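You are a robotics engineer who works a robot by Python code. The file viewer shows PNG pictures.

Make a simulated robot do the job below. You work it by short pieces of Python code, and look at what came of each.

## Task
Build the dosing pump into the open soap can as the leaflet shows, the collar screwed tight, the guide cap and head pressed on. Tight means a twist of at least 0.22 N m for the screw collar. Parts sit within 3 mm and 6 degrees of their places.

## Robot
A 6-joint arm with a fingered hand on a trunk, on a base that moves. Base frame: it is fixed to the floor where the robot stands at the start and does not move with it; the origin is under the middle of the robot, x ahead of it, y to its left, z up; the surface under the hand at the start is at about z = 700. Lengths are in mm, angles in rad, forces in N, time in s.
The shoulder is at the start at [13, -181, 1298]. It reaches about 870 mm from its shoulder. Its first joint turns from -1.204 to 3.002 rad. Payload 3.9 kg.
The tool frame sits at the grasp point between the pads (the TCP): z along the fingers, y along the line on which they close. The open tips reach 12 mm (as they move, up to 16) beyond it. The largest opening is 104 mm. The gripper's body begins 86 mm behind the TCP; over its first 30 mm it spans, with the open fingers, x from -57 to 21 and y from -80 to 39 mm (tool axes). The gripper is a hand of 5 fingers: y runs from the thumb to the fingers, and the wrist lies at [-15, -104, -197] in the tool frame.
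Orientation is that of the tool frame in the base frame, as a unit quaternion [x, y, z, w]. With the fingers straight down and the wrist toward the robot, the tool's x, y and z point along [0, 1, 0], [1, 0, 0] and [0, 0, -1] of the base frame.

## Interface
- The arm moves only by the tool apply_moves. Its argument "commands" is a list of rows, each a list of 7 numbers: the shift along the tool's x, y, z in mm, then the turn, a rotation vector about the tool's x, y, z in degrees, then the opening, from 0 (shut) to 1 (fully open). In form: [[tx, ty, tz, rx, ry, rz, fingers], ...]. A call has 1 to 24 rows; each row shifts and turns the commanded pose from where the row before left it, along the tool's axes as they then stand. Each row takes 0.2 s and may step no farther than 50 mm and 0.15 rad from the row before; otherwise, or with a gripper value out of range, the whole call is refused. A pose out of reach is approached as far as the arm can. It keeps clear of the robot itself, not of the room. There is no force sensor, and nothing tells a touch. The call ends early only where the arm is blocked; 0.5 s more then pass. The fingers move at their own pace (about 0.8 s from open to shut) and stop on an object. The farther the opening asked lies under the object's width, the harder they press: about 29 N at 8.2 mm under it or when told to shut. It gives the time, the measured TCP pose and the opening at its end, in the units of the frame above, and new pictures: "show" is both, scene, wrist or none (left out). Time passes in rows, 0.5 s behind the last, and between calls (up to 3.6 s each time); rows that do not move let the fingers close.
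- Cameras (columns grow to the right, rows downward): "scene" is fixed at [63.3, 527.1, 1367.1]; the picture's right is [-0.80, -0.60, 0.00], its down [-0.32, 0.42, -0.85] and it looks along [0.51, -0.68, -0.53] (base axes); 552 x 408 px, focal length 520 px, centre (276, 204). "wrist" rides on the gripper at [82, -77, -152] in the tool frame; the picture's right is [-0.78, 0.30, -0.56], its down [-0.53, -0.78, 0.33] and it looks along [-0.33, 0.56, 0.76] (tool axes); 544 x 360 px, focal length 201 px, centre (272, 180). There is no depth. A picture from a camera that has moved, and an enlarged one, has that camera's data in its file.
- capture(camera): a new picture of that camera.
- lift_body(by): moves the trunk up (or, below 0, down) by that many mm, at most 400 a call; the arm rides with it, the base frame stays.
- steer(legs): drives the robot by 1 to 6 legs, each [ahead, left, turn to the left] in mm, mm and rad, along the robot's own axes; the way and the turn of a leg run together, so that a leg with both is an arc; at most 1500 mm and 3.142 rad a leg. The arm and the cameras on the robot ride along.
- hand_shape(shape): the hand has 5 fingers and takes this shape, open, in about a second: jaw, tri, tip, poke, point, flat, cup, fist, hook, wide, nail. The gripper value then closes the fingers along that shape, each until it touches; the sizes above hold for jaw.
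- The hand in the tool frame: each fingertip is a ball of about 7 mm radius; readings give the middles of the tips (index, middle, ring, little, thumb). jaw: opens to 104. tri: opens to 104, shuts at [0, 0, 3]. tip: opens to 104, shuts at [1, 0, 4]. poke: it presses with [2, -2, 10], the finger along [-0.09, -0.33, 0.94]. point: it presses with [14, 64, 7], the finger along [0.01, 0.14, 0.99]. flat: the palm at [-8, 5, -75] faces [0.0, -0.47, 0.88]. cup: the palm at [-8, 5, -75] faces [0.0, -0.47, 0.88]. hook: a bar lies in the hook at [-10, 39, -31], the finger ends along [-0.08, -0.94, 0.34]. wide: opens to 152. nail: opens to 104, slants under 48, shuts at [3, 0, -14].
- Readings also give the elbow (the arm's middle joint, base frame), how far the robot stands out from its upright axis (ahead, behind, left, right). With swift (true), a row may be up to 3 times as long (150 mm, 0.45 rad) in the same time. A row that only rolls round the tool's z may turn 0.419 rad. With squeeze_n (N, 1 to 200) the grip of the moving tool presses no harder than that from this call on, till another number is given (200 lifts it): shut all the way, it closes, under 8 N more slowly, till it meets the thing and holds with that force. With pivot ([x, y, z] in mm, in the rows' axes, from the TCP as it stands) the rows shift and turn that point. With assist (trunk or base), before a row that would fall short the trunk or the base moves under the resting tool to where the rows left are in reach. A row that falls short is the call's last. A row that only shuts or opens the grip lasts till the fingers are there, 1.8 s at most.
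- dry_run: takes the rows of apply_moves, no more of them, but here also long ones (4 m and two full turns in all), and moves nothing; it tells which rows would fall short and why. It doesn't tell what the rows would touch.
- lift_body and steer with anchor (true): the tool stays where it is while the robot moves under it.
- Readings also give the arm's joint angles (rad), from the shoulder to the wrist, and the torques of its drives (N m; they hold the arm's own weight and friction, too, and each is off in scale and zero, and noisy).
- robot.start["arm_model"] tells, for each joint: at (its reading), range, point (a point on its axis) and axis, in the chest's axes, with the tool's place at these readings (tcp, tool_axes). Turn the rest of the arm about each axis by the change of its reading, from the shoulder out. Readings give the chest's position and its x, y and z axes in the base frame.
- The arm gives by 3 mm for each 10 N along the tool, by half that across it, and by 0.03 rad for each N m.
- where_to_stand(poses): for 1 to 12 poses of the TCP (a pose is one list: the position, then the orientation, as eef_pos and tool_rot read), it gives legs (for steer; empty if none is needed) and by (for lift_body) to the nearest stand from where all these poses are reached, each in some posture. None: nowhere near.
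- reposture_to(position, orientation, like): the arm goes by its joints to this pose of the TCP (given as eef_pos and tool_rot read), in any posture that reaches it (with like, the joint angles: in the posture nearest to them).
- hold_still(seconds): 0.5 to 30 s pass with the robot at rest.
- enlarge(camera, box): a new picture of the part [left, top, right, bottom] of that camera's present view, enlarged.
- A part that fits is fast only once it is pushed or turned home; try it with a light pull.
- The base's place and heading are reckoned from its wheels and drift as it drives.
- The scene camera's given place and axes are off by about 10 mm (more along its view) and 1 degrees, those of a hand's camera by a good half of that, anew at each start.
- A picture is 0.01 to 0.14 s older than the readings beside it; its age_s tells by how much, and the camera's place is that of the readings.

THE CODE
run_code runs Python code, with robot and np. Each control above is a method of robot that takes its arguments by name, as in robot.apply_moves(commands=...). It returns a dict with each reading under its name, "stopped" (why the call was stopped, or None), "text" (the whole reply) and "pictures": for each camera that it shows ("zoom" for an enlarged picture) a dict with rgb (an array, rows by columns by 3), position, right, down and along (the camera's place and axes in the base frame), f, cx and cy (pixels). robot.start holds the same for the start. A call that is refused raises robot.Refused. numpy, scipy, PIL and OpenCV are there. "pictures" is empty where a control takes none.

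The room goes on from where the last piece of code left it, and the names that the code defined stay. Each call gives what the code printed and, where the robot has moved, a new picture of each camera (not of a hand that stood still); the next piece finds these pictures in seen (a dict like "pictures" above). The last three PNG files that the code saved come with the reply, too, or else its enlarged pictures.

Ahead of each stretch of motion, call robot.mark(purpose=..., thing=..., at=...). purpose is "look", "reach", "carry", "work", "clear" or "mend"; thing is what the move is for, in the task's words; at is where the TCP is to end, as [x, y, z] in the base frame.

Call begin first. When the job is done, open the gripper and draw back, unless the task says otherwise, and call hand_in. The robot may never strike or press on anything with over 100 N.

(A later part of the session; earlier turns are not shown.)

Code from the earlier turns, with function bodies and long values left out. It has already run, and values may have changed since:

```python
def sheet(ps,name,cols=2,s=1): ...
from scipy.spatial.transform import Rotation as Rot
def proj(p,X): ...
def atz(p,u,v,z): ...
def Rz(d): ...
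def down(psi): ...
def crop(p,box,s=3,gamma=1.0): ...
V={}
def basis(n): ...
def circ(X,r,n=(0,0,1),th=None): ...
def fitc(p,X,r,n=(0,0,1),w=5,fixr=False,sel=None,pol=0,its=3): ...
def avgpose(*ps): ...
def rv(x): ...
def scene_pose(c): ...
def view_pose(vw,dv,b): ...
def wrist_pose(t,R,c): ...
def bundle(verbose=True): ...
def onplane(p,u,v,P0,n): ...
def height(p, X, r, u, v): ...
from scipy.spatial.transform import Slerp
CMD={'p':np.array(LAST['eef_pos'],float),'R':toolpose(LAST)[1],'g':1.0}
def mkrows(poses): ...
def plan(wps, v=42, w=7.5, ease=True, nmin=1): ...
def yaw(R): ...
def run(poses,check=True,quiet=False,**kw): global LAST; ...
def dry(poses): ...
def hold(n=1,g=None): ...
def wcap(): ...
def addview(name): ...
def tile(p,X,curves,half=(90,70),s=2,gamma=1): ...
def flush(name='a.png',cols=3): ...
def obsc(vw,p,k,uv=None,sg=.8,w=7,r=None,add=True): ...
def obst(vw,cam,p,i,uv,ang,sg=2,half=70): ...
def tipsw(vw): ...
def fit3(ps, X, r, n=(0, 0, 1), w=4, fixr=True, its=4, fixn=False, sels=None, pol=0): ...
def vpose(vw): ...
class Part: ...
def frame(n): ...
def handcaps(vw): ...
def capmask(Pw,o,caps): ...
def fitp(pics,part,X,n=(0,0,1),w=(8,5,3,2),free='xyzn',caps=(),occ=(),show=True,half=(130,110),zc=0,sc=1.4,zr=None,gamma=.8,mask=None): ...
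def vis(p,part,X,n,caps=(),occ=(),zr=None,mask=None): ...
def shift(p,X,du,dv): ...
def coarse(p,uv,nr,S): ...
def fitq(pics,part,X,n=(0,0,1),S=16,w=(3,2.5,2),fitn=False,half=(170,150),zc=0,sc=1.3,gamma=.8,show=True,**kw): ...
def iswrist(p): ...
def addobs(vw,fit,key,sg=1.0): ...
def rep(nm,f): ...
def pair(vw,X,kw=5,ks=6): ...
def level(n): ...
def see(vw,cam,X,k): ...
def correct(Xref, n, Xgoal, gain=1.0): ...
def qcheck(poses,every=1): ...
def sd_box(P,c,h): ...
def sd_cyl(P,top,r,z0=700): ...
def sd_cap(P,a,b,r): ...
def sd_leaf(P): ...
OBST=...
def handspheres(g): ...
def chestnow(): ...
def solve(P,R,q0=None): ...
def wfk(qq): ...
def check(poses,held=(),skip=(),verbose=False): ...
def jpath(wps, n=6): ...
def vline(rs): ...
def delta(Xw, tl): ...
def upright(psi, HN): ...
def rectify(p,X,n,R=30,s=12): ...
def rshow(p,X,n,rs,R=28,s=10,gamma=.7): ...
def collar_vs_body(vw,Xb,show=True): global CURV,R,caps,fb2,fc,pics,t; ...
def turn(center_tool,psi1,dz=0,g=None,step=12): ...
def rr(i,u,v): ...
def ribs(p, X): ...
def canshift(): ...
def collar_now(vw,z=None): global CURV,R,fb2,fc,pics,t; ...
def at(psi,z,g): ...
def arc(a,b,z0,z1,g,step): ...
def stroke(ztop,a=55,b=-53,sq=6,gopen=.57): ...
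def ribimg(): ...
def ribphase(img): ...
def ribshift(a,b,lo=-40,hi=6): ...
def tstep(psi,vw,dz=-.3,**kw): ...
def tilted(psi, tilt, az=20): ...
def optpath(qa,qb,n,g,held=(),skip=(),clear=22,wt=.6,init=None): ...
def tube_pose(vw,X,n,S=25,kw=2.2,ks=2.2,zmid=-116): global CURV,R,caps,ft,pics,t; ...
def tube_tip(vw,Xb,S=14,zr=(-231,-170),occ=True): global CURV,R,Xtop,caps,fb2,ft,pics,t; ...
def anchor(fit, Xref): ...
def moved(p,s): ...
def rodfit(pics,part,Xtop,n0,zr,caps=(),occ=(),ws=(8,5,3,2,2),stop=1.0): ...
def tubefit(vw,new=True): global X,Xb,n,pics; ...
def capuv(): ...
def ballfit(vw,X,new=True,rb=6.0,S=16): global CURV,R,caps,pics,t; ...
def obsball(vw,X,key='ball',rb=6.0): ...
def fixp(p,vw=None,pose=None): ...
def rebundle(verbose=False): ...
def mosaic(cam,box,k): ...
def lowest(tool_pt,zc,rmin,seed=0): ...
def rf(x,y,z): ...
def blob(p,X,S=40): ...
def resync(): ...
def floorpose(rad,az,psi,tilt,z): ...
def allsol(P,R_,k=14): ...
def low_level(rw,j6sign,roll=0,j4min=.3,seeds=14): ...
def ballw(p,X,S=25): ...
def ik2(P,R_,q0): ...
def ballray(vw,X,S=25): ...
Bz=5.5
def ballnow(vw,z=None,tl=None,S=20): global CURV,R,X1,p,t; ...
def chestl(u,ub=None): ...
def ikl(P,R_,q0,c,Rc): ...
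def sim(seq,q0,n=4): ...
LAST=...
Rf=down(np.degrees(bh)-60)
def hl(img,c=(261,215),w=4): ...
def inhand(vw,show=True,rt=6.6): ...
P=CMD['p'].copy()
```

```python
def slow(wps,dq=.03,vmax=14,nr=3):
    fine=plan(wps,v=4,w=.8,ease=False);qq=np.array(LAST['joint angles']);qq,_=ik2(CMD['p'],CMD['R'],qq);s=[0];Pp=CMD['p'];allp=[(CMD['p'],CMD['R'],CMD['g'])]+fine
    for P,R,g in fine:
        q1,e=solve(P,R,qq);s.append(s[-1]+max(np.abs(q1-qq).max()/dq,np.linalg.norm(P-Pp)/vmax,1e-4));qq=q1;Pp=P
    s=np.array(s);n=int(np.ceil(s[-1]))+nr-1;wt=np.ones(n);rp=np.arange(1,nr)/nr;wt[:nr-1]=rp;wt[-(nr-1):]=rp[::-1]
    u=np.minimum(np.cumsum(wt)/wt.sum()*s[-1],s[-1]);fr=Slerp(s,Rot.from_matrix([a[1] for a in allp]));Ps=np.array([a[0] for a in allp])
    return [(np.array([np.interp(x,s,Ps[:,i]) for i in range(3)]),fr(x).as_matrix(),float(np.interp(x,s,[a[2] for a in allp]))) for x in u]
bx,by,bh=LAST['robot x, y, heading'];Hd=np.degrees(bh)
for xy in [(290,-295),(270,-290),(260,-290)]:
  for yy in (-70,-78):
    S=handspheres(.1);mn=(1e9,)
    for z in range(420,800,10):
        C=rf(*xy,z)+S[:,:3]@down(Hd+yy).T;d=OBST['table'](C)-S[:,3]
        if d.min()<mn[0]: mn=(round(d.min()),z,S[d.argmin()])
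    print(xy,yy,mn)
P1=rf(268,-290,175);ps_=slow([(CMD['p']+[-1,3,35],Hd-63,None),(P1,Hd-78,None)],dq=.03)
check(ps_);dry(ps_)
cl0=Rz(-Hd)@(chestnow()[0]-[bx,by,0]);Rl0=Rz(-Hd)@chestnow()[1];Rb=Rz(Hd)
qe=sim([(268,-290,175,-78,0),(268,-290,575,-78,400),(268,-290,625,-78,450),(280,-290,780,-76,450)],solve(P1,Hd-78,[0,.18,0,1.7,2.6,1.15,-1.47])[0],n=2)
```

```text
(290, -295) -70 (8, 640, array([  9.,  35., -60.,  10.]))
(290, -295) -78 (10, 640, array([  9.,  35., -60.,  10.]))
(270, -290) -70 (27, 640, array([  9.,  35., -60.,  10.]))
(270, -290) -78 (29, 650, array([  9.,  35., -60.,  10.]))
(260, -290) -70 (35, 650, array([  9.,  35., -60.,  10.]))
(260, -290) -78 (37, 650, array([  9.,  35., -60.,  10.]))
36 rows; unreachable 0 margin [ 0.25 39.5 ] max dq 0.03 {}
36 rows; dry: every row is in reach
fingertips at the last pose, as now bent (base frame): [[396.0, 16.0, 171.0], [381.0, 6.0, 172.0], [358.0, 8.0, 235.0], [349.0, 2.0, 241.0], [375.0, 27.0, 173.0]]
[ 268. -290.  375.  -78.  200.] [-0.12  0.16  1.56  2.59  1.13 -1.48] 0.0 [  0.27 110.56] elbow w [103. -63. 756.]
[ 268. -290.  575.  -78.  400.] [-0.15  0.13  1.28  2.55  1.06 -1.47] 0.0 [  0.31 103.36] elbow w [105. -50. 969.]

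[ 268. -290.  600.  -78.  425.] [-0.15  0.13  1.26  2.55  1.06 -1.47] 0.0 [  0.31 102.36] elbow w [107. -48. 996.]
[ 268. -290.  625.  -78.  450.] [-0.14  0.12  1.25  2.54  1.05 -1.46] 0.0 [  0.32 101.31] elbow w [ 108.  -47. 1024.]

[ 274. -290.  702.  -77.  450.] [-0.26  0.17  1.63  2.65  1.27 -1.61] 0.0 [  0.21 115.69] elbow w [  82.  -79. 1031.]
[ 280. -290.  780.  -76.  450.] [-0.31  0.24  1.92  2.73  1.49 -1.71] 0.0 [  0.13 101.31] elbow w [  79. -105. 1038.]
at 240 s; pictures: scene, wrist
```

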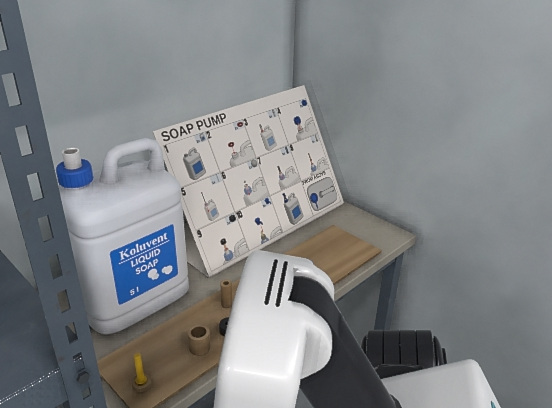

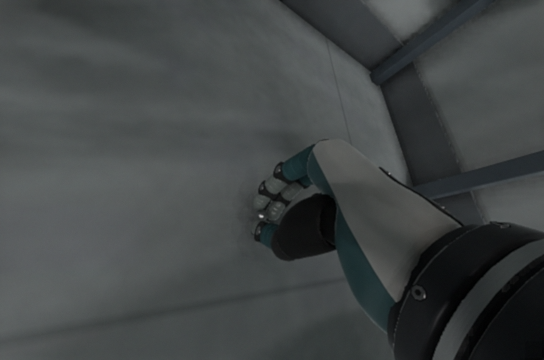

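```python
ps_=slow([(CMD['p']+[-1,3,35],Hd-63,None),(P1,Hd-78,None)],dq=.047);print(len(ps_))
robot.mark(purpose='mend',thing='steel ball: lift it slowly from the floor',at=[float(x) for x in P1])
r=run(ps_)
addview('M8');inhand('M8');flush(cols=1)
```

```text
24
t 245.7 cmd [383.09  21.71 175.  ] err [-3.89 -3.21  1.2 ] rot err [0.14 0.29 0.17] yaw -49.9 gap 1.8 stopped None
 tips [9.0, 8.3, 3.9] [-9.1, 7.9, 3.5] [-0.5, -8.0, 2.9] q [-0.079, 0.199, 0.0, 1.787, 2.615, 1.154, -1.443] tau [-3.26, 1.45, -0.09, 5.89, -0.05, 0.16, 0.03] chest [106.9, 201.5, 859.8]
cam-tool [ 1.88  0.42 -0.75] view-cmd [-2.95 -3.    0.83]
tips [[9.3, 7.9, 3.9], [-8.6, 8.4, 3.5], [1.3, -8.5, 2.9]] ball [-1.2  1.1 10.4] dist [14.1 12.5 12.4] depth past tips 7.0 rel px [-2.61  3.58] ball@z6 [ 0.87 -0.94  6.  ]
at 246 s; pictures: scene, wrist, a.png
```

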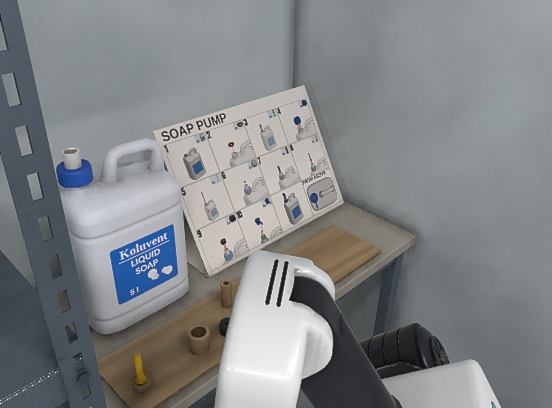

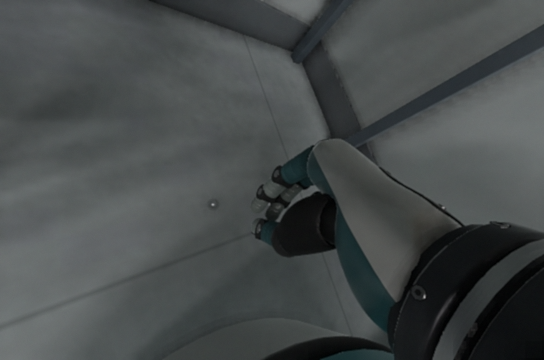

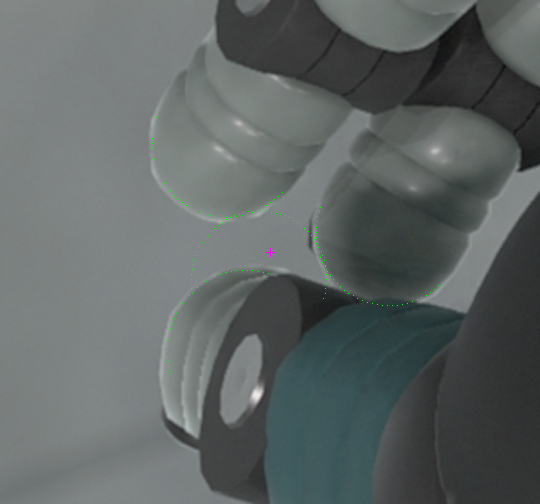

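```python
pw=fixp(V['M8']['w'],'M8');X=atz(pw,213,203.5,5.5)
r_,p,X1=ballray('M8',X,12);Bw=atz(p,*proj(p,X1),Bz);print(Bw)
print(np.array([a[0] for a in ps_]).round()[::2])
flush(cols=1)
print(robot.start['text'])
```

```text
[426.75 -11.66   5.5 ]
[[427.  -9.  23.]
 [427.  -9.  30.]
 [426.  -8.  40.]
 [426.  -7.  51.]
 [425.  -5.  63.]
 [424.  -3.  77.]
 [421.  -1.  91.]
 [416.   2. 107.]
 [411.   6. 123.]
 [403.  10. 140.]
 [394.  15. 157.]
 [385.  21. 172.]]
time_s: 0.0
eef_pos: [408.1, -163.8, 1039.9]
tool_rot: [0.707, 0.707, 0.0, -0.001]
finger_gap: 103.4
shape: jaw
fingertips: [[5.4, 58.3, 3.3], [-11.2, 58.6, 4.0], [-27.7, 58.7, 0.3], [-43.1, 56.7, -19.3], [0.6, -60.0, 2.2]]
joint angles: [0.321, 0.375, 0.0, 2.306, -2.763, 1.927, -2.876]
joint torques: [14.41, 2.16, 0.16, 4.25, 0.13, -1.07, 0.04]
elbow: [134.7, -302.4, 1010.9]
trunk travel left (down, up): [-400.0, 57.0]
robot x, y, heading: [2.3, 0.1, 0.003]
stands out: [485.0, 284.0, 284.0, 372.0]
chest position: [-26.1, -2.6, 1297.2]
chest axes: [[0.9999, 0.0, -0.0103], [0.0, 1.0, 0.0024], [0.0103, -0.0024, 0.9999]]
at 246 s; pictures: a.png
```

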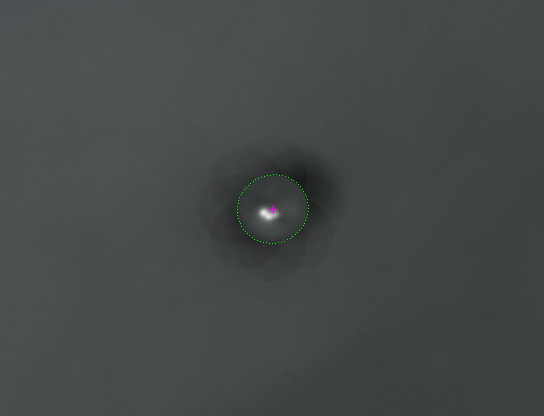

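```python
print(set(a[2] for a in ps_),[repr(a[2]) for a in ps_[:4]])
ims=[]
for vw in ['b3','b4','F7','F9','F14','M5','M6','M7']:
    ims.append(crop(V[vw]['w'],(244,196,284,236),10,.6))
sheet(ims,'a.png',4)
```

```text
{0.02} ['0.02', '0.02', '0.02', '0.02']
at 246 s; pictures: a.png
```

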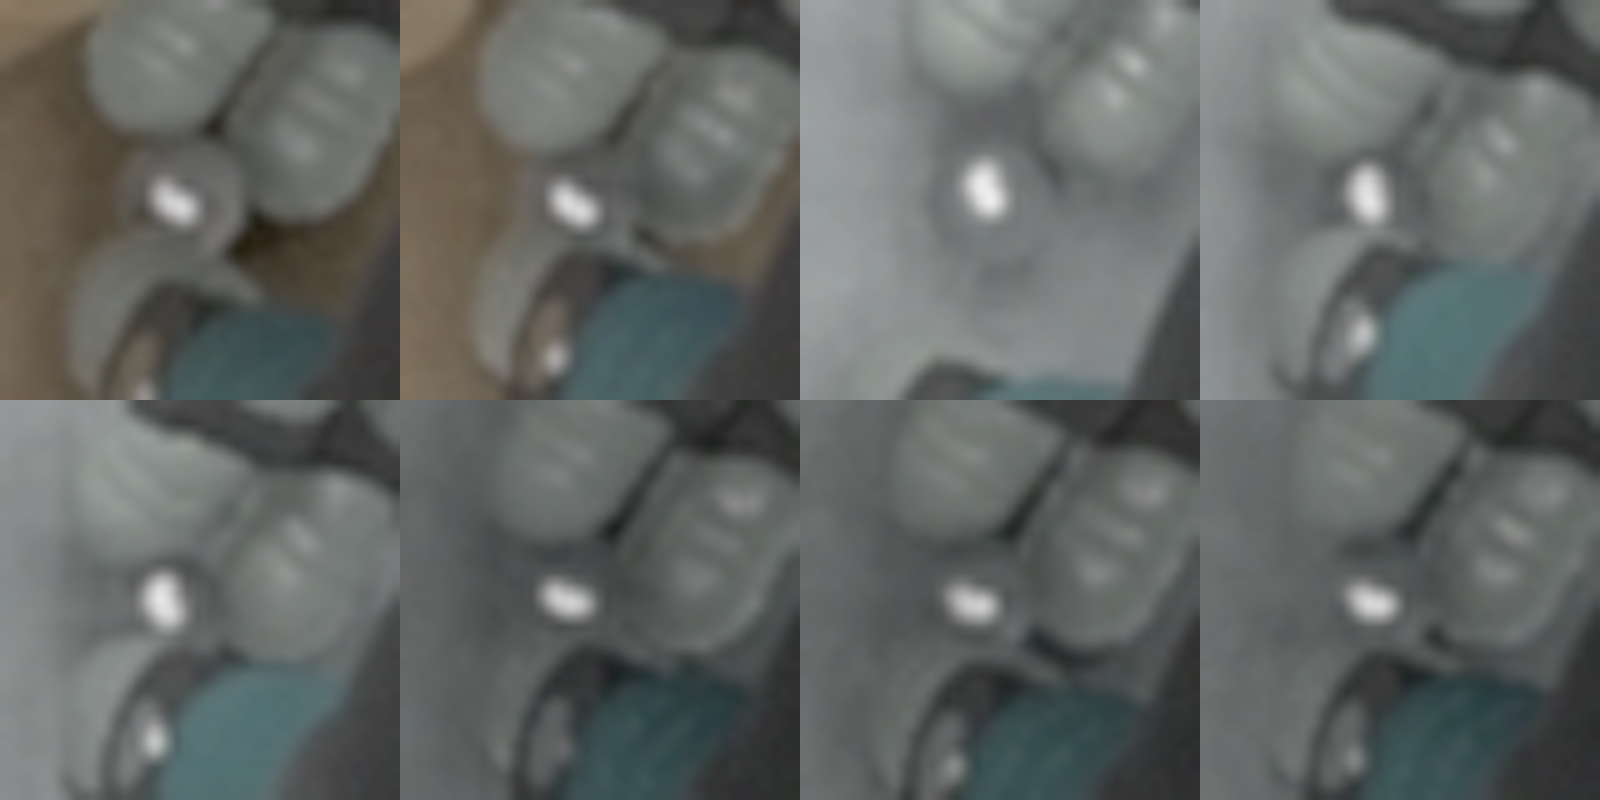

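```python
P=np.array([428.2,-10.2,15.5])
robot.mark(purpose='mend',thing='steel ball: grip it again, firmly',at=[428.,-10.,11.])
ps=plan([(P+[-3,3,45],Hd-62,.2),(P,Rf,.2)],v=40,w=6)
r=run(ps,squeeze_n=7)
B=ballnow('N1');flush(cols=1)
```

```text
t 247.3 cmd [428.2 -10.2  15.5] err [-2.3 -1.7 -0.7] rot err [0.3  0.17 0.19] yaw -31.8 gap 19.5 stopped None
 tips [9.4, 16.5, 4.9] [-9.2, 17.0, 4.0] [-0.1, -17.5, 2.5] q [0.393, 0.183, 0.0, 0.733, 2.15, 0.463, -1.162] tau [1.18, 3.3, -0.06, 3.24, -0.12, 0.5, 0.0] chest [107.5, 201.6, 859.7]
cam-tool [ 0.46  0.16 -0.35] view-cmd [-2.07 -1.62 -0.88]
tcp z 14.6 ball [427.    -9.97   5.5 ] in hand [ 1.99 -0.2   9.13]
at 247 s; pictures: scene, wrist, a.png
```

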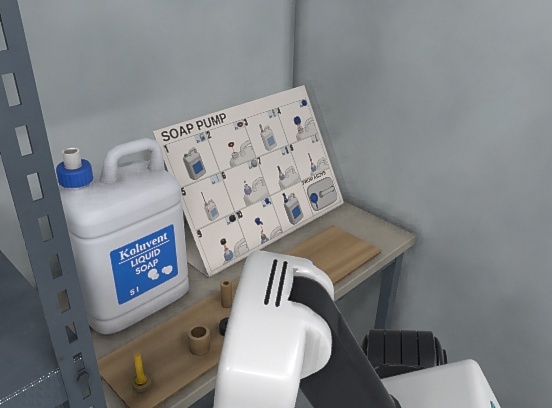

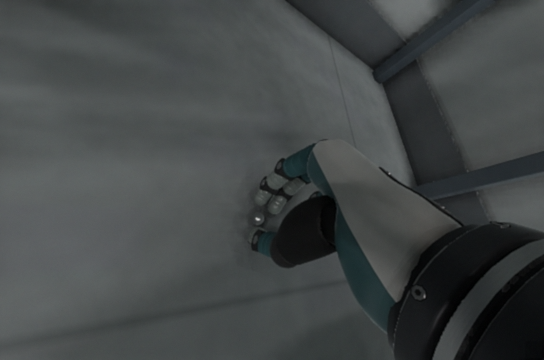

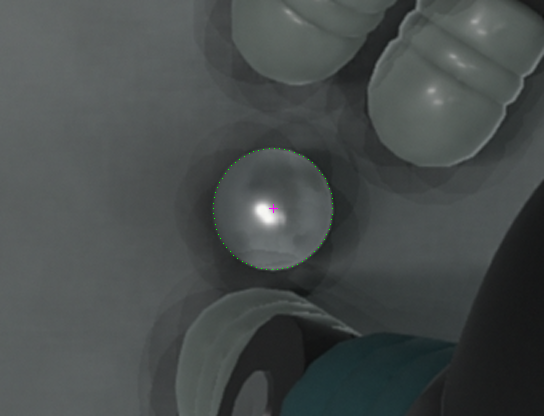

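```python
P=CMD['p']+CMD['R']@[1.2,-1.2,0]
Pz=lambda z:np.r_[P[:2],z]
r=run([(Pz(14.2),Rf,.14),(Pz(13),Rf,.09),(Pz(11.2),Rf,.09),(Pz(11.2),Rf,.09),(Pz(11.2),Rf,0.),(Pz(11.2),Rf,0.)],squeeze_n=10)
addview('N2');inhand('N2');flush(cols=1)
```

```text
t 249.0 cmd [427.82  -8.55  11.2 ] err [-1.02 -4.15  0.1 ] rot err [0.2  0.11 0.19] yaw -31.8 gap 7.9 stopped None
 tips [9.0, 9.1, 4.1] [-8.9, 8.3, 1.8] [0.1, -8.2, 2.3] q [0.422, 0.173, 0.0, 0.679, 2.086, 0.457, -1.103] tau [0.75, 1.44, -0.17, 2.21, 0.03, 0.07, -0.08] chest [107.1, 201.8, 859.8]
cam-tool [-0.6   1.47 -0.47] view-cmd [-1.32 -3.42 -0.14]
tips [[9.0, 8.9, 4.1], [-9.1, 8.2, 1.8], [1.6, -7.1, 2.3]] ball [-0.2  3.2  6.3] dist [11.1 11.2 11.1] depth past tips 3.6 rel px [-1.31  1.15] ball@z6 [-0.05  3.01  6.  ]
at 249 s; pictures: scene, wrist, a.png
```

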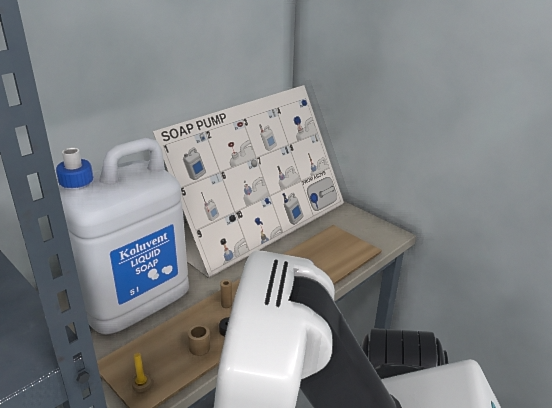

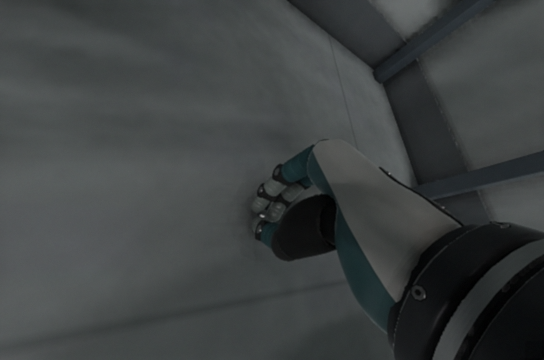

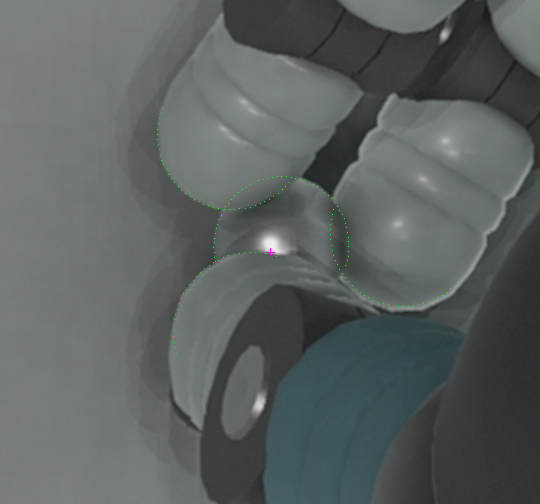

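```python
P=CMD['p'].copy()
robot.mark(purpose='mend',thing='steel ball: lift it slowly from the floor',at=[float(P[0]),float(P[1]),24.])
r=run([(P+[0,0,d],Rf,0.) for d in (.6,1.4,2.4,3.8,5.6,8,10.6,13)])
addview('N3');inhand('N3');flush(cols=1)
```

```text
t 251.2 cmd [427.82  -8.55  24.2 ] err [-2.42 -2.35  0.1 ] rot err [0.3  0.17 0.29] yaw -31.7 gap 0.1 stopped None
 tips [8.6, 4.8, 4.6] [-9.2, 4.7, 3.9] [0.7, -4.5, 3.0] q [0.337, 0.194, 0.0, 0.841, 2.246, 0.496, -1.255] tau [2.02, 2.95, 0.11, 2.76, -0.2, 0.17, 0.09] chest [107.4, 201.6, 859.7]
cam-tool [-0.68  1.24 -1.51] view-cmd [-2.76 -1.74 -0.66]
tips [[8.6, 4.8, 4.6], [-9.9, 5.6, 3.9], [1.5, -4.9, 3.0]] ball [-1.   3.  12.7] dist [12.7 12.8 12.8] depth past tips 8.9 rel px [-3.37  1.23] ball@z6 [ 2.04 -0.08  6.  ]
at 251 s; pictures: scene, wrist, a.png
```

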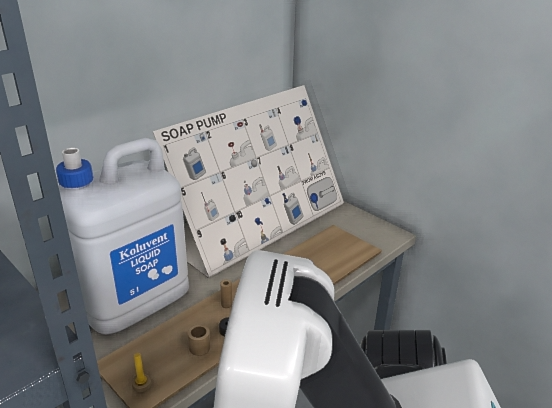

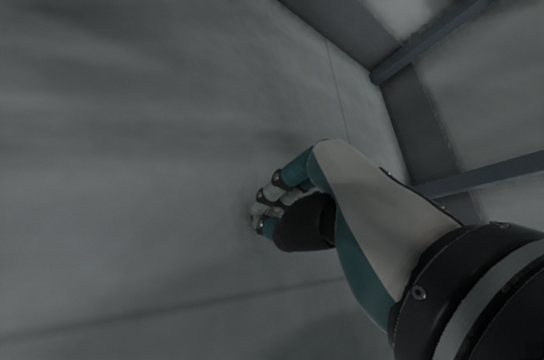

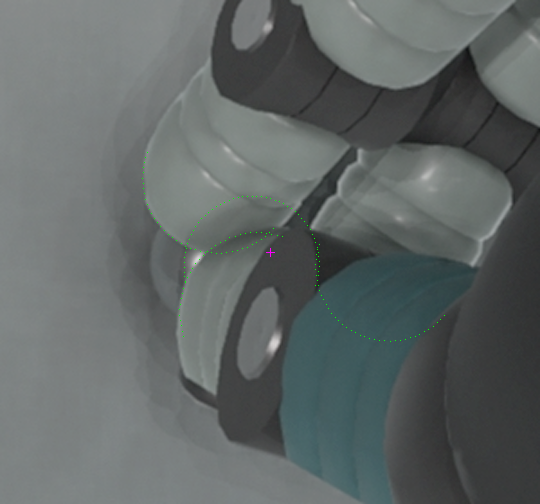

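```python
P=np.array([427.8,-8.6,15.5])
robot.mark(purpose='mend',thing='steel ball: grip it again, lightly',at=[428.,-9.,11.])
r=run([(CMD['p'].copy(),Rf,.2),(P+[0,0,3],Rf,.2),(P,Rf,.2)],squeeze_n=7)
Bw=np.array([427,-10.5,5.5]);B=ballnow('N4');flush(cols=1)
```

```text
t 253.0 cmd [427.8  -8.6  15.5] err [-2.1 -2.3  0.4] rot err [0.3  0.17 0.29] yaw -31.7 gap 19.8 stopped None
 tips [7.3, 17.7, 4.6] [-9.2, 17.4, 4.3] [0.0, -17.5, 2.8] q [0.386, 0.18, 0.0, 0.749, 2.157, 0.471, -1.171] tau [1.38, 2.59, 0.11, 2.89, -0.12, 0.47, -0.01] chest [107.5, 201.7, 859.7]
cam-tool [ 0.39  1.61 -0.03] view-cmd [-1.9  -1.5   0.39]
tcp z 15.9 ball [428.97 -13.     5.5 ] in hand [-0.89  4.19 10.36]
at 253 s; pictures: scene, wrist, a.png
```

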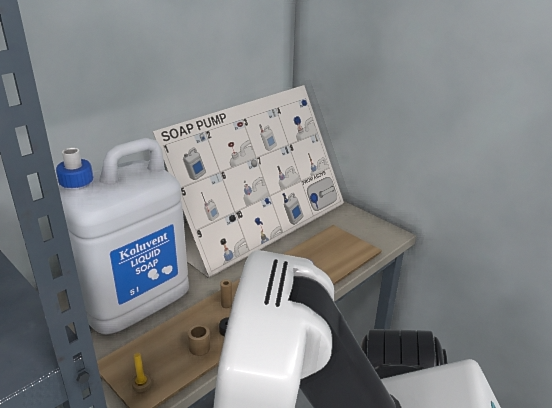

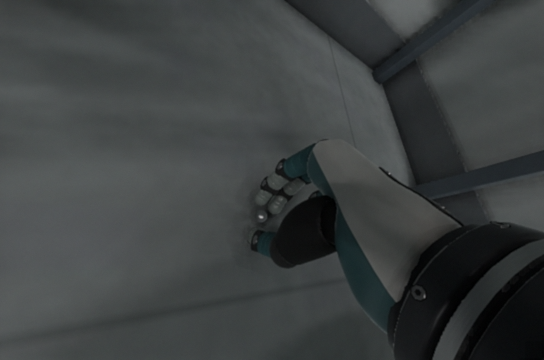

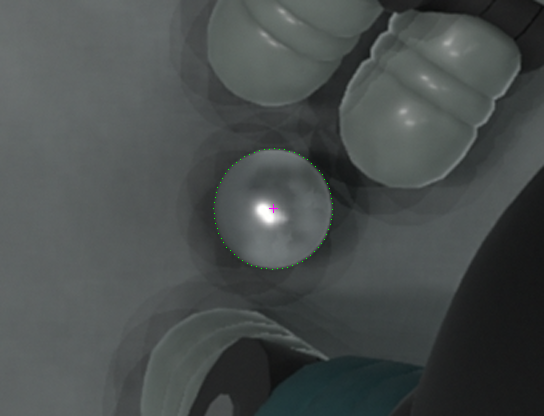

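```python
P=CMD['p']+CMD['R']@[-1.2,2.6,0]
Pz=lambda z:np.r_[P[:2],z]
r=run([(Pz(14.2),Rf,.15),(Pz(13),Rf,.09),(Pz(11.2),Rf,.09),(Pz(11.2),Rf,0.)],squeeze_n=7)
addview('N5');inhand('N5')
r=run(hold(3,0.),squeeze_n=1.5)
addview('N6');inhand('N6');flush(cols=2)
```

```text
t 254.6 cmd [429.37 -11.    11.2 ] err [-1.77 -2.6   0.1 ] rot err [0.3  0.17 0.19] yaw -31.8 gap 10.6 stopped None
 tips [8.1, 8.5, 2.8] [-8.3, 10.1, 3.1] [-0.5, -10.1, 1.9] q [0.426, 0.176, 0.0, 0.67, 2.087, 0.45, -1.101] tau [2.5, 2.42, -0.09, 1.79, -0.29, 0.66, 0.07] chest [107.2, 201.8, 859.8]
cam-tool [-0.78 -0.03 -0.35] view-cmd [-2.16 -2.62 -0.08]
tips [[8.5, 8.3, 2.8], [-9.1, 9.3, 3.1], [1.3, -9.2, 1.9]] ball [-0.5  1.8  5.7] dist [11.5 11.7 11.8] depth past tips 3.1 rel px [-1.24  1.79] ball@z6 [-0.67  1.94  6.  ]
t 255.7 cmd [429.37 -11.    11.2 ] err [-1.27 -2.9   0.3 ] rot err [0.3  0.17 0.29] yaw -31.7 gap 11.1 stopped None
 tips [8.1, 8.5, 2.8] [-7.6, 11.8, 3.2] [0.7, -10.9, 1.7] q [0.426, 0.176, 0.0, 0.672, 2.089, 0.45, -1.103] tau [1.77, 2.27, -0.04, 1.62, -0.18, 0.41, 0.0] chest [107.2, 201.8, 859.8]
cam-tool [-0.72  0.   -0.39] view-cmd [-1.63 -2.9   0.1 ]
tips [[8.8, 8.8, 2.8], [-8.7, 10.6, 3.2], [1.5, -10.1, 1.7]] ball [-0.4  1.6  5.5] dist [12.  12.4 12.4] depth past tips 2.9 rel px [-1.13  2.24] ball@z6 [-0.66  1.88  6.  ]
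at 256 s; pictures: scene, wrist, a.png
```

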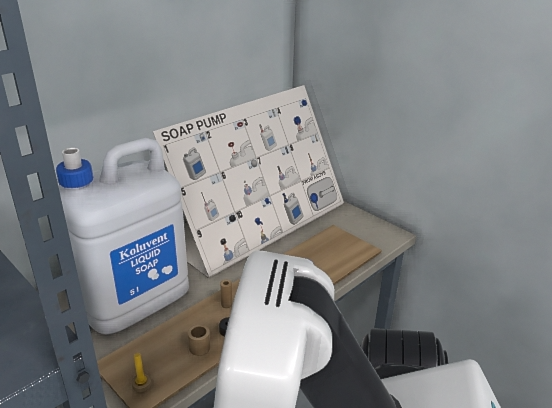

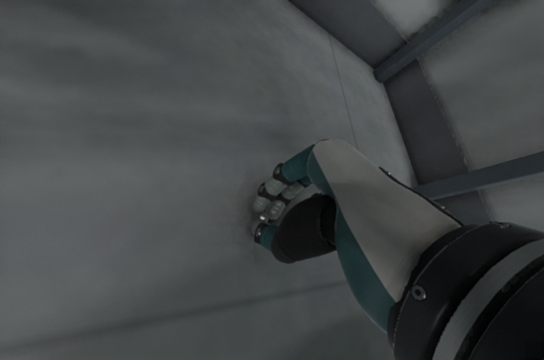

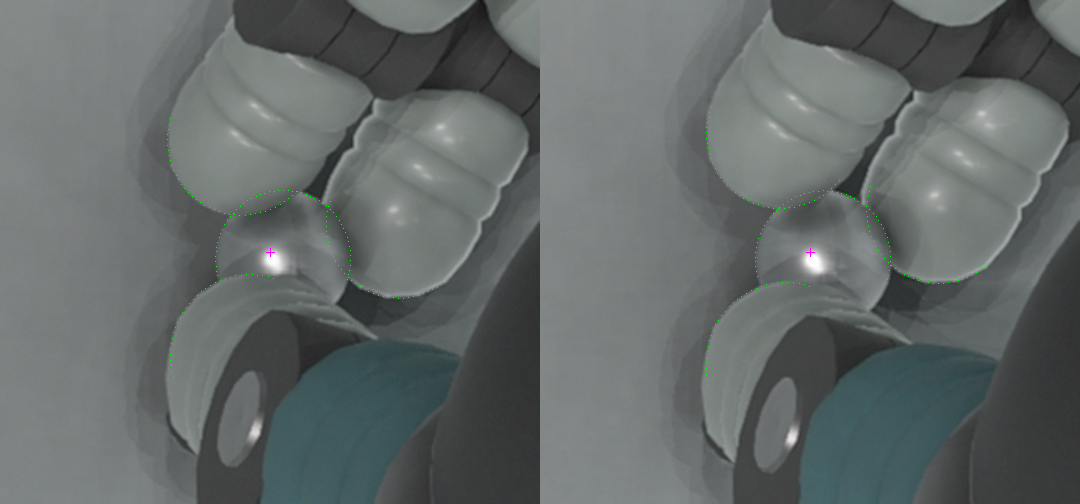

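```python
P=CMD['p'].copy()
robot.mark(purpose='mend',thing='steel ball: lift it slowly from the floor',at=[float(P[0]),float(P[1]),22.])
r=run([(P+[0,0,d],Rf,0.) for d in (1,2.2,3.6,5)],quiet=True);print(r['time_s'],r['finger_gap'],r['eef_pos'])
addview('N7');inhand('N7')
r=run([(P+[0,0,d],Rf,0.) for d in (6,7)],quiet=True);print(r['time_s'],r['finger_gap'],r['eef_pos'])
addview('N8');inhand('N8')
r=run([(P+[0,0,d],Rf,0.) for d in (8,9)],quiet=True);print(r['time_s'],r['finger_gap'],r['eef_pos'])
addview('N9');inhand('N9');flush(cols=3)
```

```text
257.1 2.0 [426.9, -12.8, 16.4]
cam-tool [ 0.31  0.93 -0.83] view-cmd [-2.31 -1.34 -0.21]
tips [[8.4, 6.2, 4.6], [-8.1, 8.7, 4.1], [1.5, -8.2, 3.3]] ball [-0.8  1.5 10.6] dist [12.  12.2 12.3] depth past tips 6.6 rel px [-2.54  2.59] ball@z6 [ 1.35 -0.64  6.  ]
257.8 1.7 [427.1, -13.4, 17.7]
cam-tool [ 0.89  1.08 -0.11] view-cmd [-1.82 -1.87 -0.55]
tips [[8.4, 5.7, 4.6], [-7.4, 8.9, 4.1], [1.5, -7.8, 2.8]] ball [-0.8  1.1 12.4] dist [12.9 13.2 13.3] depth past tips 8.6 rel px [-3.5   3.45] ball@z6 [ 2.13 -1.81  6.  ]
258.6 1.4 [427.2, -13.8, 19.8]
cam-tool [-0.03  1.83  0.24] view-cmd [-2.18 -1.89 -0.28]
tips [[8.8, 5.1, 3.6], [-7.4, 9.5, 4.1], [1.8, -6.3, 1.9]] ball [-0.8  1.5 12. ] dist [13.2 13.1 13. ] depth past tips 8.8 rel px [-3.49  3.74] ball@z6 [ 2.   -1.21  6.  ]
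at 259 s; pictures: scene, wrist, a.png
```

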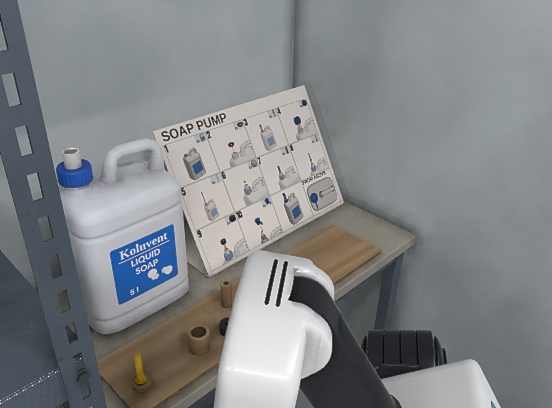

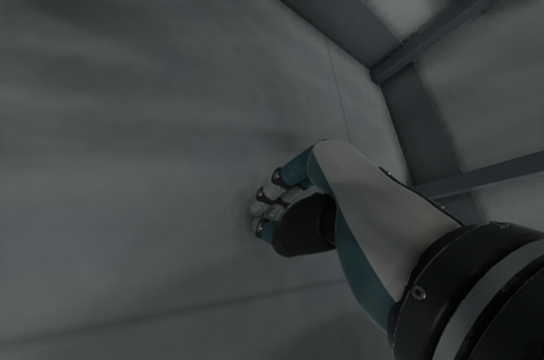

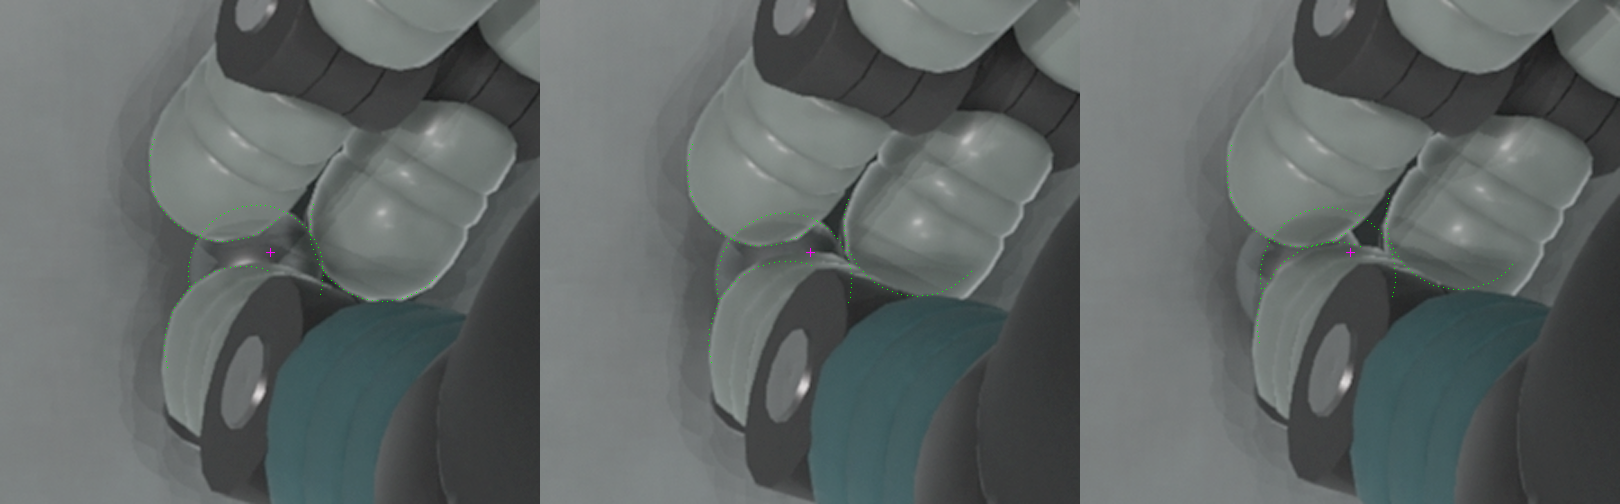

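```python
P=np.r_[CMD['p'][:2],36]
robot.mark(purpose='mend',thing='steel ball: change to the fingertip pinch',at=[429.,-11.,14.])
r=run([(P+[0,0,-8],Rf,0.),(P,Rf,0.)],quiet=True,squeeze_n=200)
LAST=robot.hand_shape(shape='tip');CMD['g']=1.;print(LAST['fingertips'],LAST['finger_gap'])
P=np.r_[CMD['p'][:2],17]
r=run([(np.r_[P[:2],z],Rf,g) for z,g in [(34,.7),(30,.45),(25,.25),(20,.22),(17,.22)]])
Bw=np.array([428.5,-12,5.5]);B=ballnow('T1');flush(cols=1);print(LAST['fingertips'])
```

```text
[[1.3, 57.1, 3.6], [-9.1, -4.3, -46.1], [-25.4, -6.4, -58.0], [-35.6, -9.0, -64.0], [0.4, -51.9, 3.9]] 93.9
t 262.2 cmd [429.37 -11.    17.  ] err [-1.27 -3.6  -0.1 ] rot err [0.3  0.17 0.29] yaw -31.7 gap 22.4 stopped None
 tips [1.8, 8.0, 1.5] [-8.7, -4.5, -48.9] [1.6, -9.6, -0.1] q [0.387, 0.187, 0.0, 0.745, 2.166, 0.466, -1.178] tau [1.52, 2.32, -0.08, 3.26, -0.08, 0.53, -0.01] chest [107.4, 201.6, 859.7]
cam-tool [-0.63  1.04 -0.11] view-cmd [-1.58 -3.08 -0.16]
tcp z 16.8 ball [426.   -15.71   5.5 ] in hand [-2.36 -0.61 11.34]
[[1.8, 8.0, 1.5], [-8.7, -4.5, -48.9], [-25.0, -6.6, -56.8], [-35.8, -8.1, -62.5], [1.6, -9.6, -0.1]]
at 263 s; pictures: scene, wrist, a.png
```

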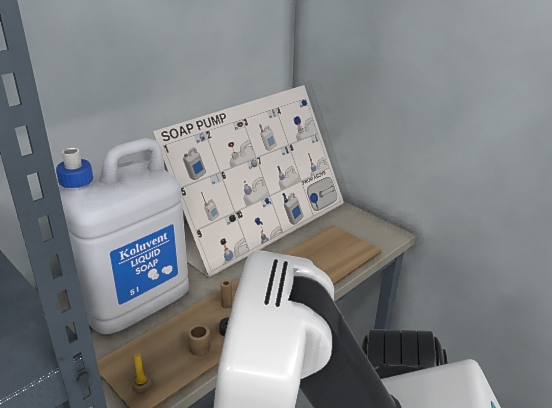

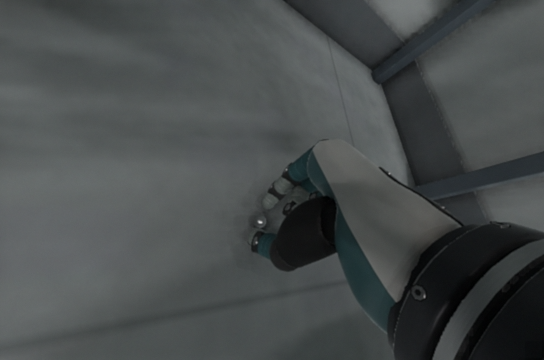

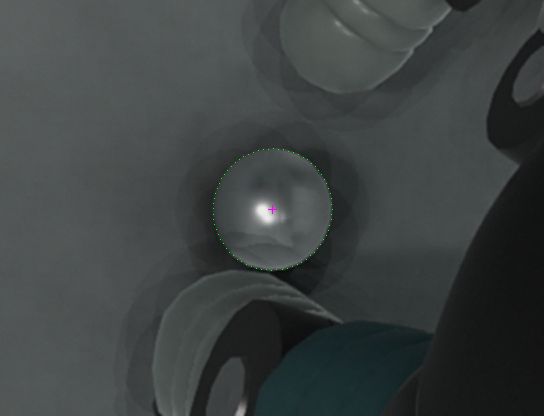

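```python
r=robot.capture(camera='wrist');print(r['text']);print([k for k in r])
print(LAST['text'])
t,R=vpose('T1');p=see('T1','w',t+R@[0,0,4],4)
tp=np.array(LAST['fingertips'])
tile(p,t+R@[0,0,4],[circ(t+R@x,6.6,t+R@x-p['position']) for x in [tp[0],tp[4],np.array([1,18,4]),np.array([1,-18,3])]],(250,175),2,.7);flush(cols=1)
```

```text
taken
['stopped', 'text', 'taken', 'pictures']
time_s: 262.2
eef_pos: [428.1, -14.6, 16.9]
tool_rot: [0.874, 0.487, 0.0, -0.003]
finger_gap: 22.4
shape: tip
fingertips: [[1.8, 8.0, 1.5], [-8.7, -4.5, -48.9], [-25.0, -6.6, -56.8], [-35.8, -8.1, -62.5], [1.6, -9.6, -0.1]]
joint angles: [0.387, 0.187, 0.0, 0.745, 2.166, 0.466, -1.178]
joint torques: [1.52, 2.32, -0.08, 3.26, -0.08, 0.53, -0.01]
elbow: [234.4, -5.1, 512.8]
joints allow a turn about the tool's z of: [0.698, -0.524]
trunk travel left (down, up): [0.0, 457.0]
robot x, y, heading: [10.4, 152.2, 0.488]
stands out: [329.0, 306.0, 284.0, 396.0]
chest position: [107.4, 201.6, 859.7]
chest axes: [[0.7554, 0.405, -0.5151], [-0.4712, 0.882, 0.0025], [0.4553, 0.2408, 0.8572]]
at 263 s; pictures: a.png
```

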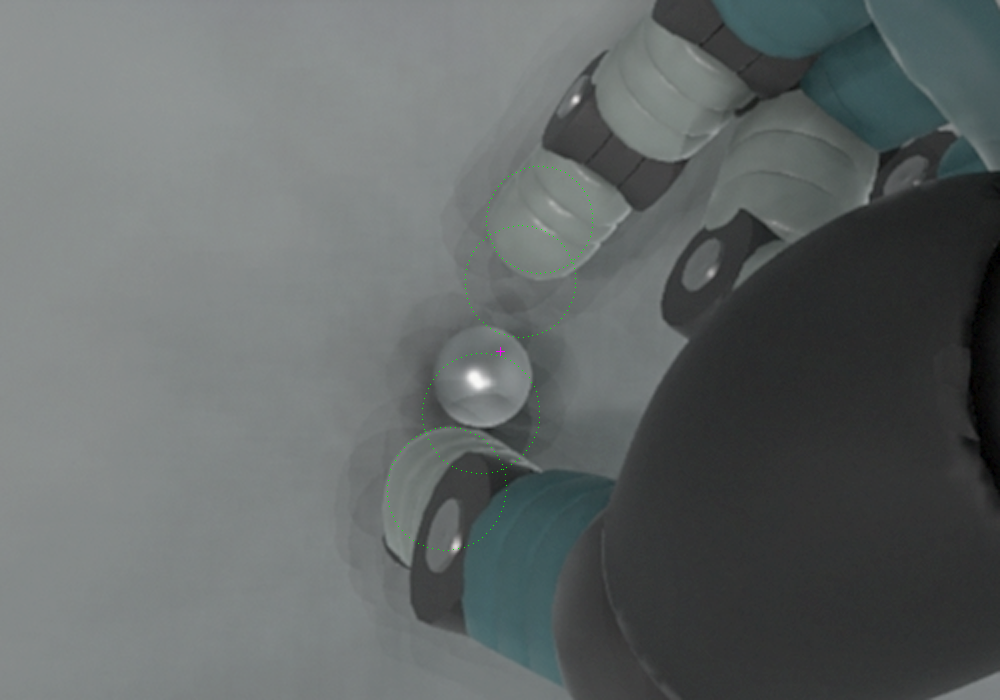

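```python
def inhand2(vw,zb=None,tips=None,show=True,rt=6.6,Xb=(1,0.5,6.)):
    t,R=vpose(vw);X0=t+R@np.array(Xb,float);p=see(vw,'w',X0,6);tp=np.array(LAST['fingertips'])[[0,4]] if tips is None else np.array(tips,float)
    def sect(a,b): return lambda d:((np.degrees(np.arctan2(d[:,1],d[:,0]))-a)%360)<(b-a)%360
    def cf(X,r,sel,S):
        d=X-p['position'];d/=np.linalg.norm(d);th=np.linspace(0,2*np.pi,90,endpoint=False)
        uv=proj(p,circ(X,r,d,th));nr=uv-proj(p,X);v=sel(nr);nr/=np.linalg.norm(nr,axis=1)[:,None]
        X=shift(p,X,*coarse(p,uv[v],nr[v],S));X,_,e,n=fitc(p,X,r,n=d,w=2.5,fixr=True,sel=sel);return X,circ(X,r,d,th)[v]
    Xs=[];cs=[]
    for X,r,sel,S in [(t+R@tp[0],rt,sect(40,200),10),(t+R@tp[1],rt,sect(165,280),10),(X0,6.,sect(150,50),16)]:
        X,c=cf(X,r,sel,S);Xs.append(X);cs.append(c)
    at_=lambda i,z:R.T@(onplane(p,*proj(p,Xs[i]),t+R@[0,0,z],R[:,2])-t)
    T=np.array([at_(0,tp[0][2]),at_(1,tp[1][2])]);uvs=np.array([proj(p,X) for X in Xs])/6
    zs=np.arange(-8,14,.1);ze=zs[np.argmin([np.linalg.norm(T-at_(2,z),axis=1).std() for z in zs])]
    b=at_(2,ze if zb is None else zb);m=T.mean(0)
    print('tips',T.round(1).tolist(),'ball',b.round(1),'ball-mid',(b-m).round(1),'dist',np.linalg.norm(T-b,axis=1).round(1),'| equidistant:',(at_(2,ze)-m).round(1),'rel px',(uvs[2]-uvs[:2].mean(0)).round(2),'sep px %.2f'%np.linalg.norm(uvs[0]-uvs[1]))
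    if show: tile(p,X0,cs,(150,150),1.7,.7)
    return b,T
P=CMD['p']+CMD['R']@[-3.5,-.8,0]
Pz=lambda z:np.r_[P[:2],z]
r=run([(Pz(16),Rf,.22),(Pz(14.5),Rf,.22),(Pz(13),Rf,.22)],squeeze_n=5)
addview('T2');t,R=vpose('T2');b,T=inhand2('T2',zb=t[2]-6);flush(cols=1)
```

```text
t 263.5 cmd [426.83 -13.54  13.  ] err [-1.63 -3.16 -0.6 ] rot err [0.3  0.17 0.29] yaw -31.7 gap 23.3 stopped None
 tips [0.1, 19.2, 3.7] [-8.8, -4.5, -46.9] [0.2, -19.8, 2.8] q [0.41, 0.182, 0.0, 0.693, 2.103, 0.452, -1.114] tau [1.19, 2.3, 0.1, 2.1, -0.17, 0.25, 0.0] chest [107.3, 201.7, 859.8]
cam-tool [ 0.39  1.95 -1.35] view-cmd [-1.44 -2.18 -1.27]
tips [[0.4, 17.2, 3.7], [1.3, -19.0, 2.8]] ball [ 1.7 -0.8  5.7] ball-mid [0.9 0.1 2.5] dist [18.2 18.5] | equidistant: [ 1.  -0.   2.2] rel px [-1.75 -0.97] sep px 35.86
at 264 s; pictures: scene, wrist, a.png
```

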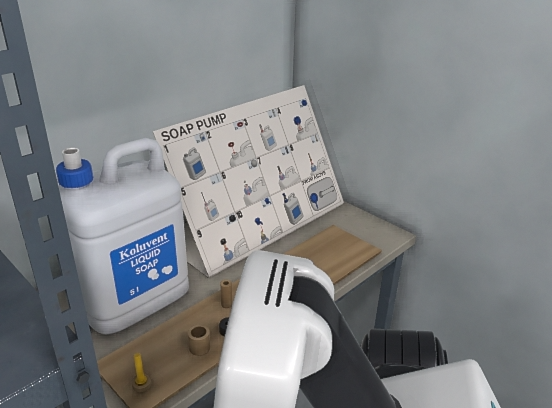

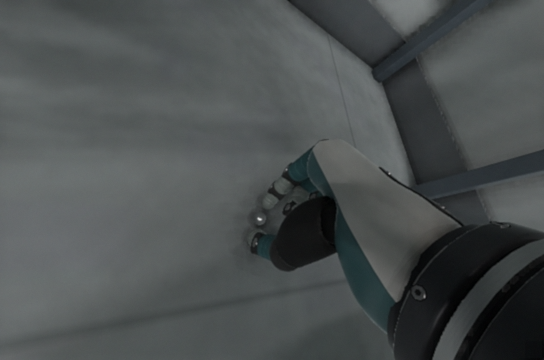

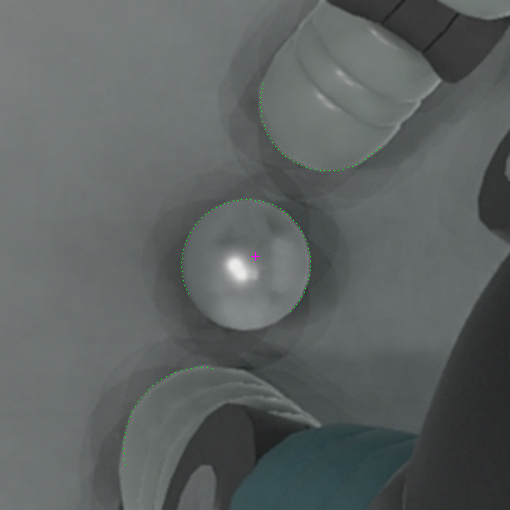

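```python
P=CMD['p']+CMD['R']@[.8,0,.6]
r=run([(P,Rf,.18),(P,Rf,0.)],squeeze_n=4)
addview('T3');t,R=vpose('T3');b,T=inhand2('T3',zb=t[2]-6);flush(cols=1)
```

```text
t 265.0 cmd [427.26 -12.86  12.4 ] err [-1.66 -3.44 -0.1 ] rot err [0.2  0.11 0.29] yaw -31.7 gap 8.6 stopped None
 tips [0.8, 10.0, 4.1] [-9.1, -3.8, -48.4] [0.1, -12.7, 1.9] q [0.412, 0.18, 0.0, 0.688, 2.096, 0.452, -1.11] tau [1.28, 1.96, -0.06, 2.07, -0.04, 0.07, -0.04] chest [107.1, 201.7, 859.8]
cam-tool [1.74 1.58 0.09] view-cmd [-0.79 -2.65 -0.06]
tips [[1.0, 9.4, 4.1], [2.1, -12.8, 1.9]] ball [ 1.5 -1.3  6.3] ball-mid [-0.1  0.4  3.3] dist [10.9 12.3] | equidistant: [ 0.5 -0.2  2.1] rel px [-1.5  -0.06] sep px 21.34
at 265 s; pictures: scene, wrist, a.png
```

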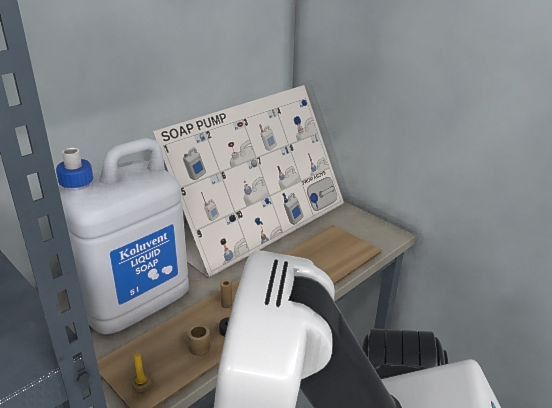

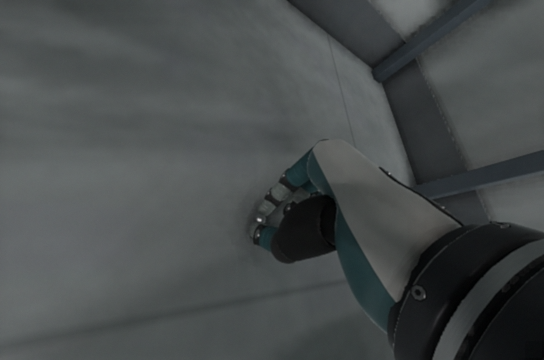

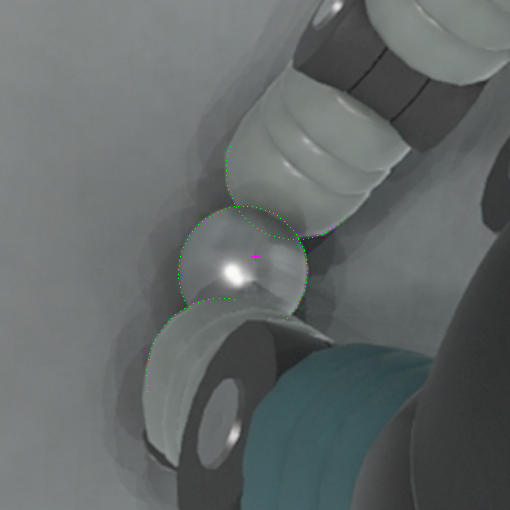

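```python
P=CMD['p'].copy();TP2=[[1,9.4,3.9],[2,-12.8,2.3]]
robot.mark(purpose='mend',thing='steel ball: lift it slowly from the floor',at=[float(P[0]),float(P[1]),30.])
for nm,ds in [('T4',(1,3,5.5,8)),('T5',(10,13,16)),('T6',(19,23,27))]:
    r=run([(P+[0,0,d],Rf,0.) for d in ds],quiet=True);print(r['time_s'],r['finger_gap'],r['eef_pos'],r['fingertips'][0],r['fingertips'][4])
    addview(nm);inhand2(nm,tips=TP2)
    if r['finger_gap']<5: break
flush(cols=3)
```

```text
266.2 9.7 [425.0, -16.2, 19.8] [0.8, 10.0, 4.1] [0.2, -11.7, 3.2]
cam-tool [1.08 1.95 0.18] view-cmd [-1.72 -2.37 -0.51]
tips [[1.2, 9.5, 3.9], [2.0, -11.8, 2.3]] ball [ 2.3 -1.3  5.2] ball-mid [ 0.7 -0.2  2.1] dist [11.  10.9] | equidistant: [ 0.7 -0.2  2.1] rel px [-1.66 -0.11] sep px 20.67
267.3 9.7 [424.8, -15.3, 27.1] [0.8, 10.0, 4.1] [0.2, -11.7, 3.2]
cam-tool [-0.15  1.27  1.05] view-cmd [-2.53 -1.8  -0.78]
tips [[1.3, 9.3, 3.9], [2.0, -11.8, 2.3]] ball [ 2.4 -1.4  5.1] ball-mid [ 0.7 -0.1  2. ] dist [10.8 10.8] | equidistant: [ 0.7 -0.1  2. ] rel px [-1.61 -0.15] sep px 20.46
268.3 9.7 [425.3, -17.1, 39.3] [0.8, 10.0, 4.1] [0.2, -11.7, 3.2]
cam-tool [-1.01  2.65  0.41] view-cmd [-2.46 -2.91  0.11]
tips [[1.0, 9.8, 3.9], [2.0, -12.9, 2.3]] ball [ 2.6 -1.6  4.7] ball-mid [ 1.1 -0.1  1.6] dist [11.6 11.6] | equidistant: [ 1.1 -0.1  1.6] rel px [-1.68 -0.54] sep px 22.09
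at 268 s; pictures: scene, wrist, a.png
```

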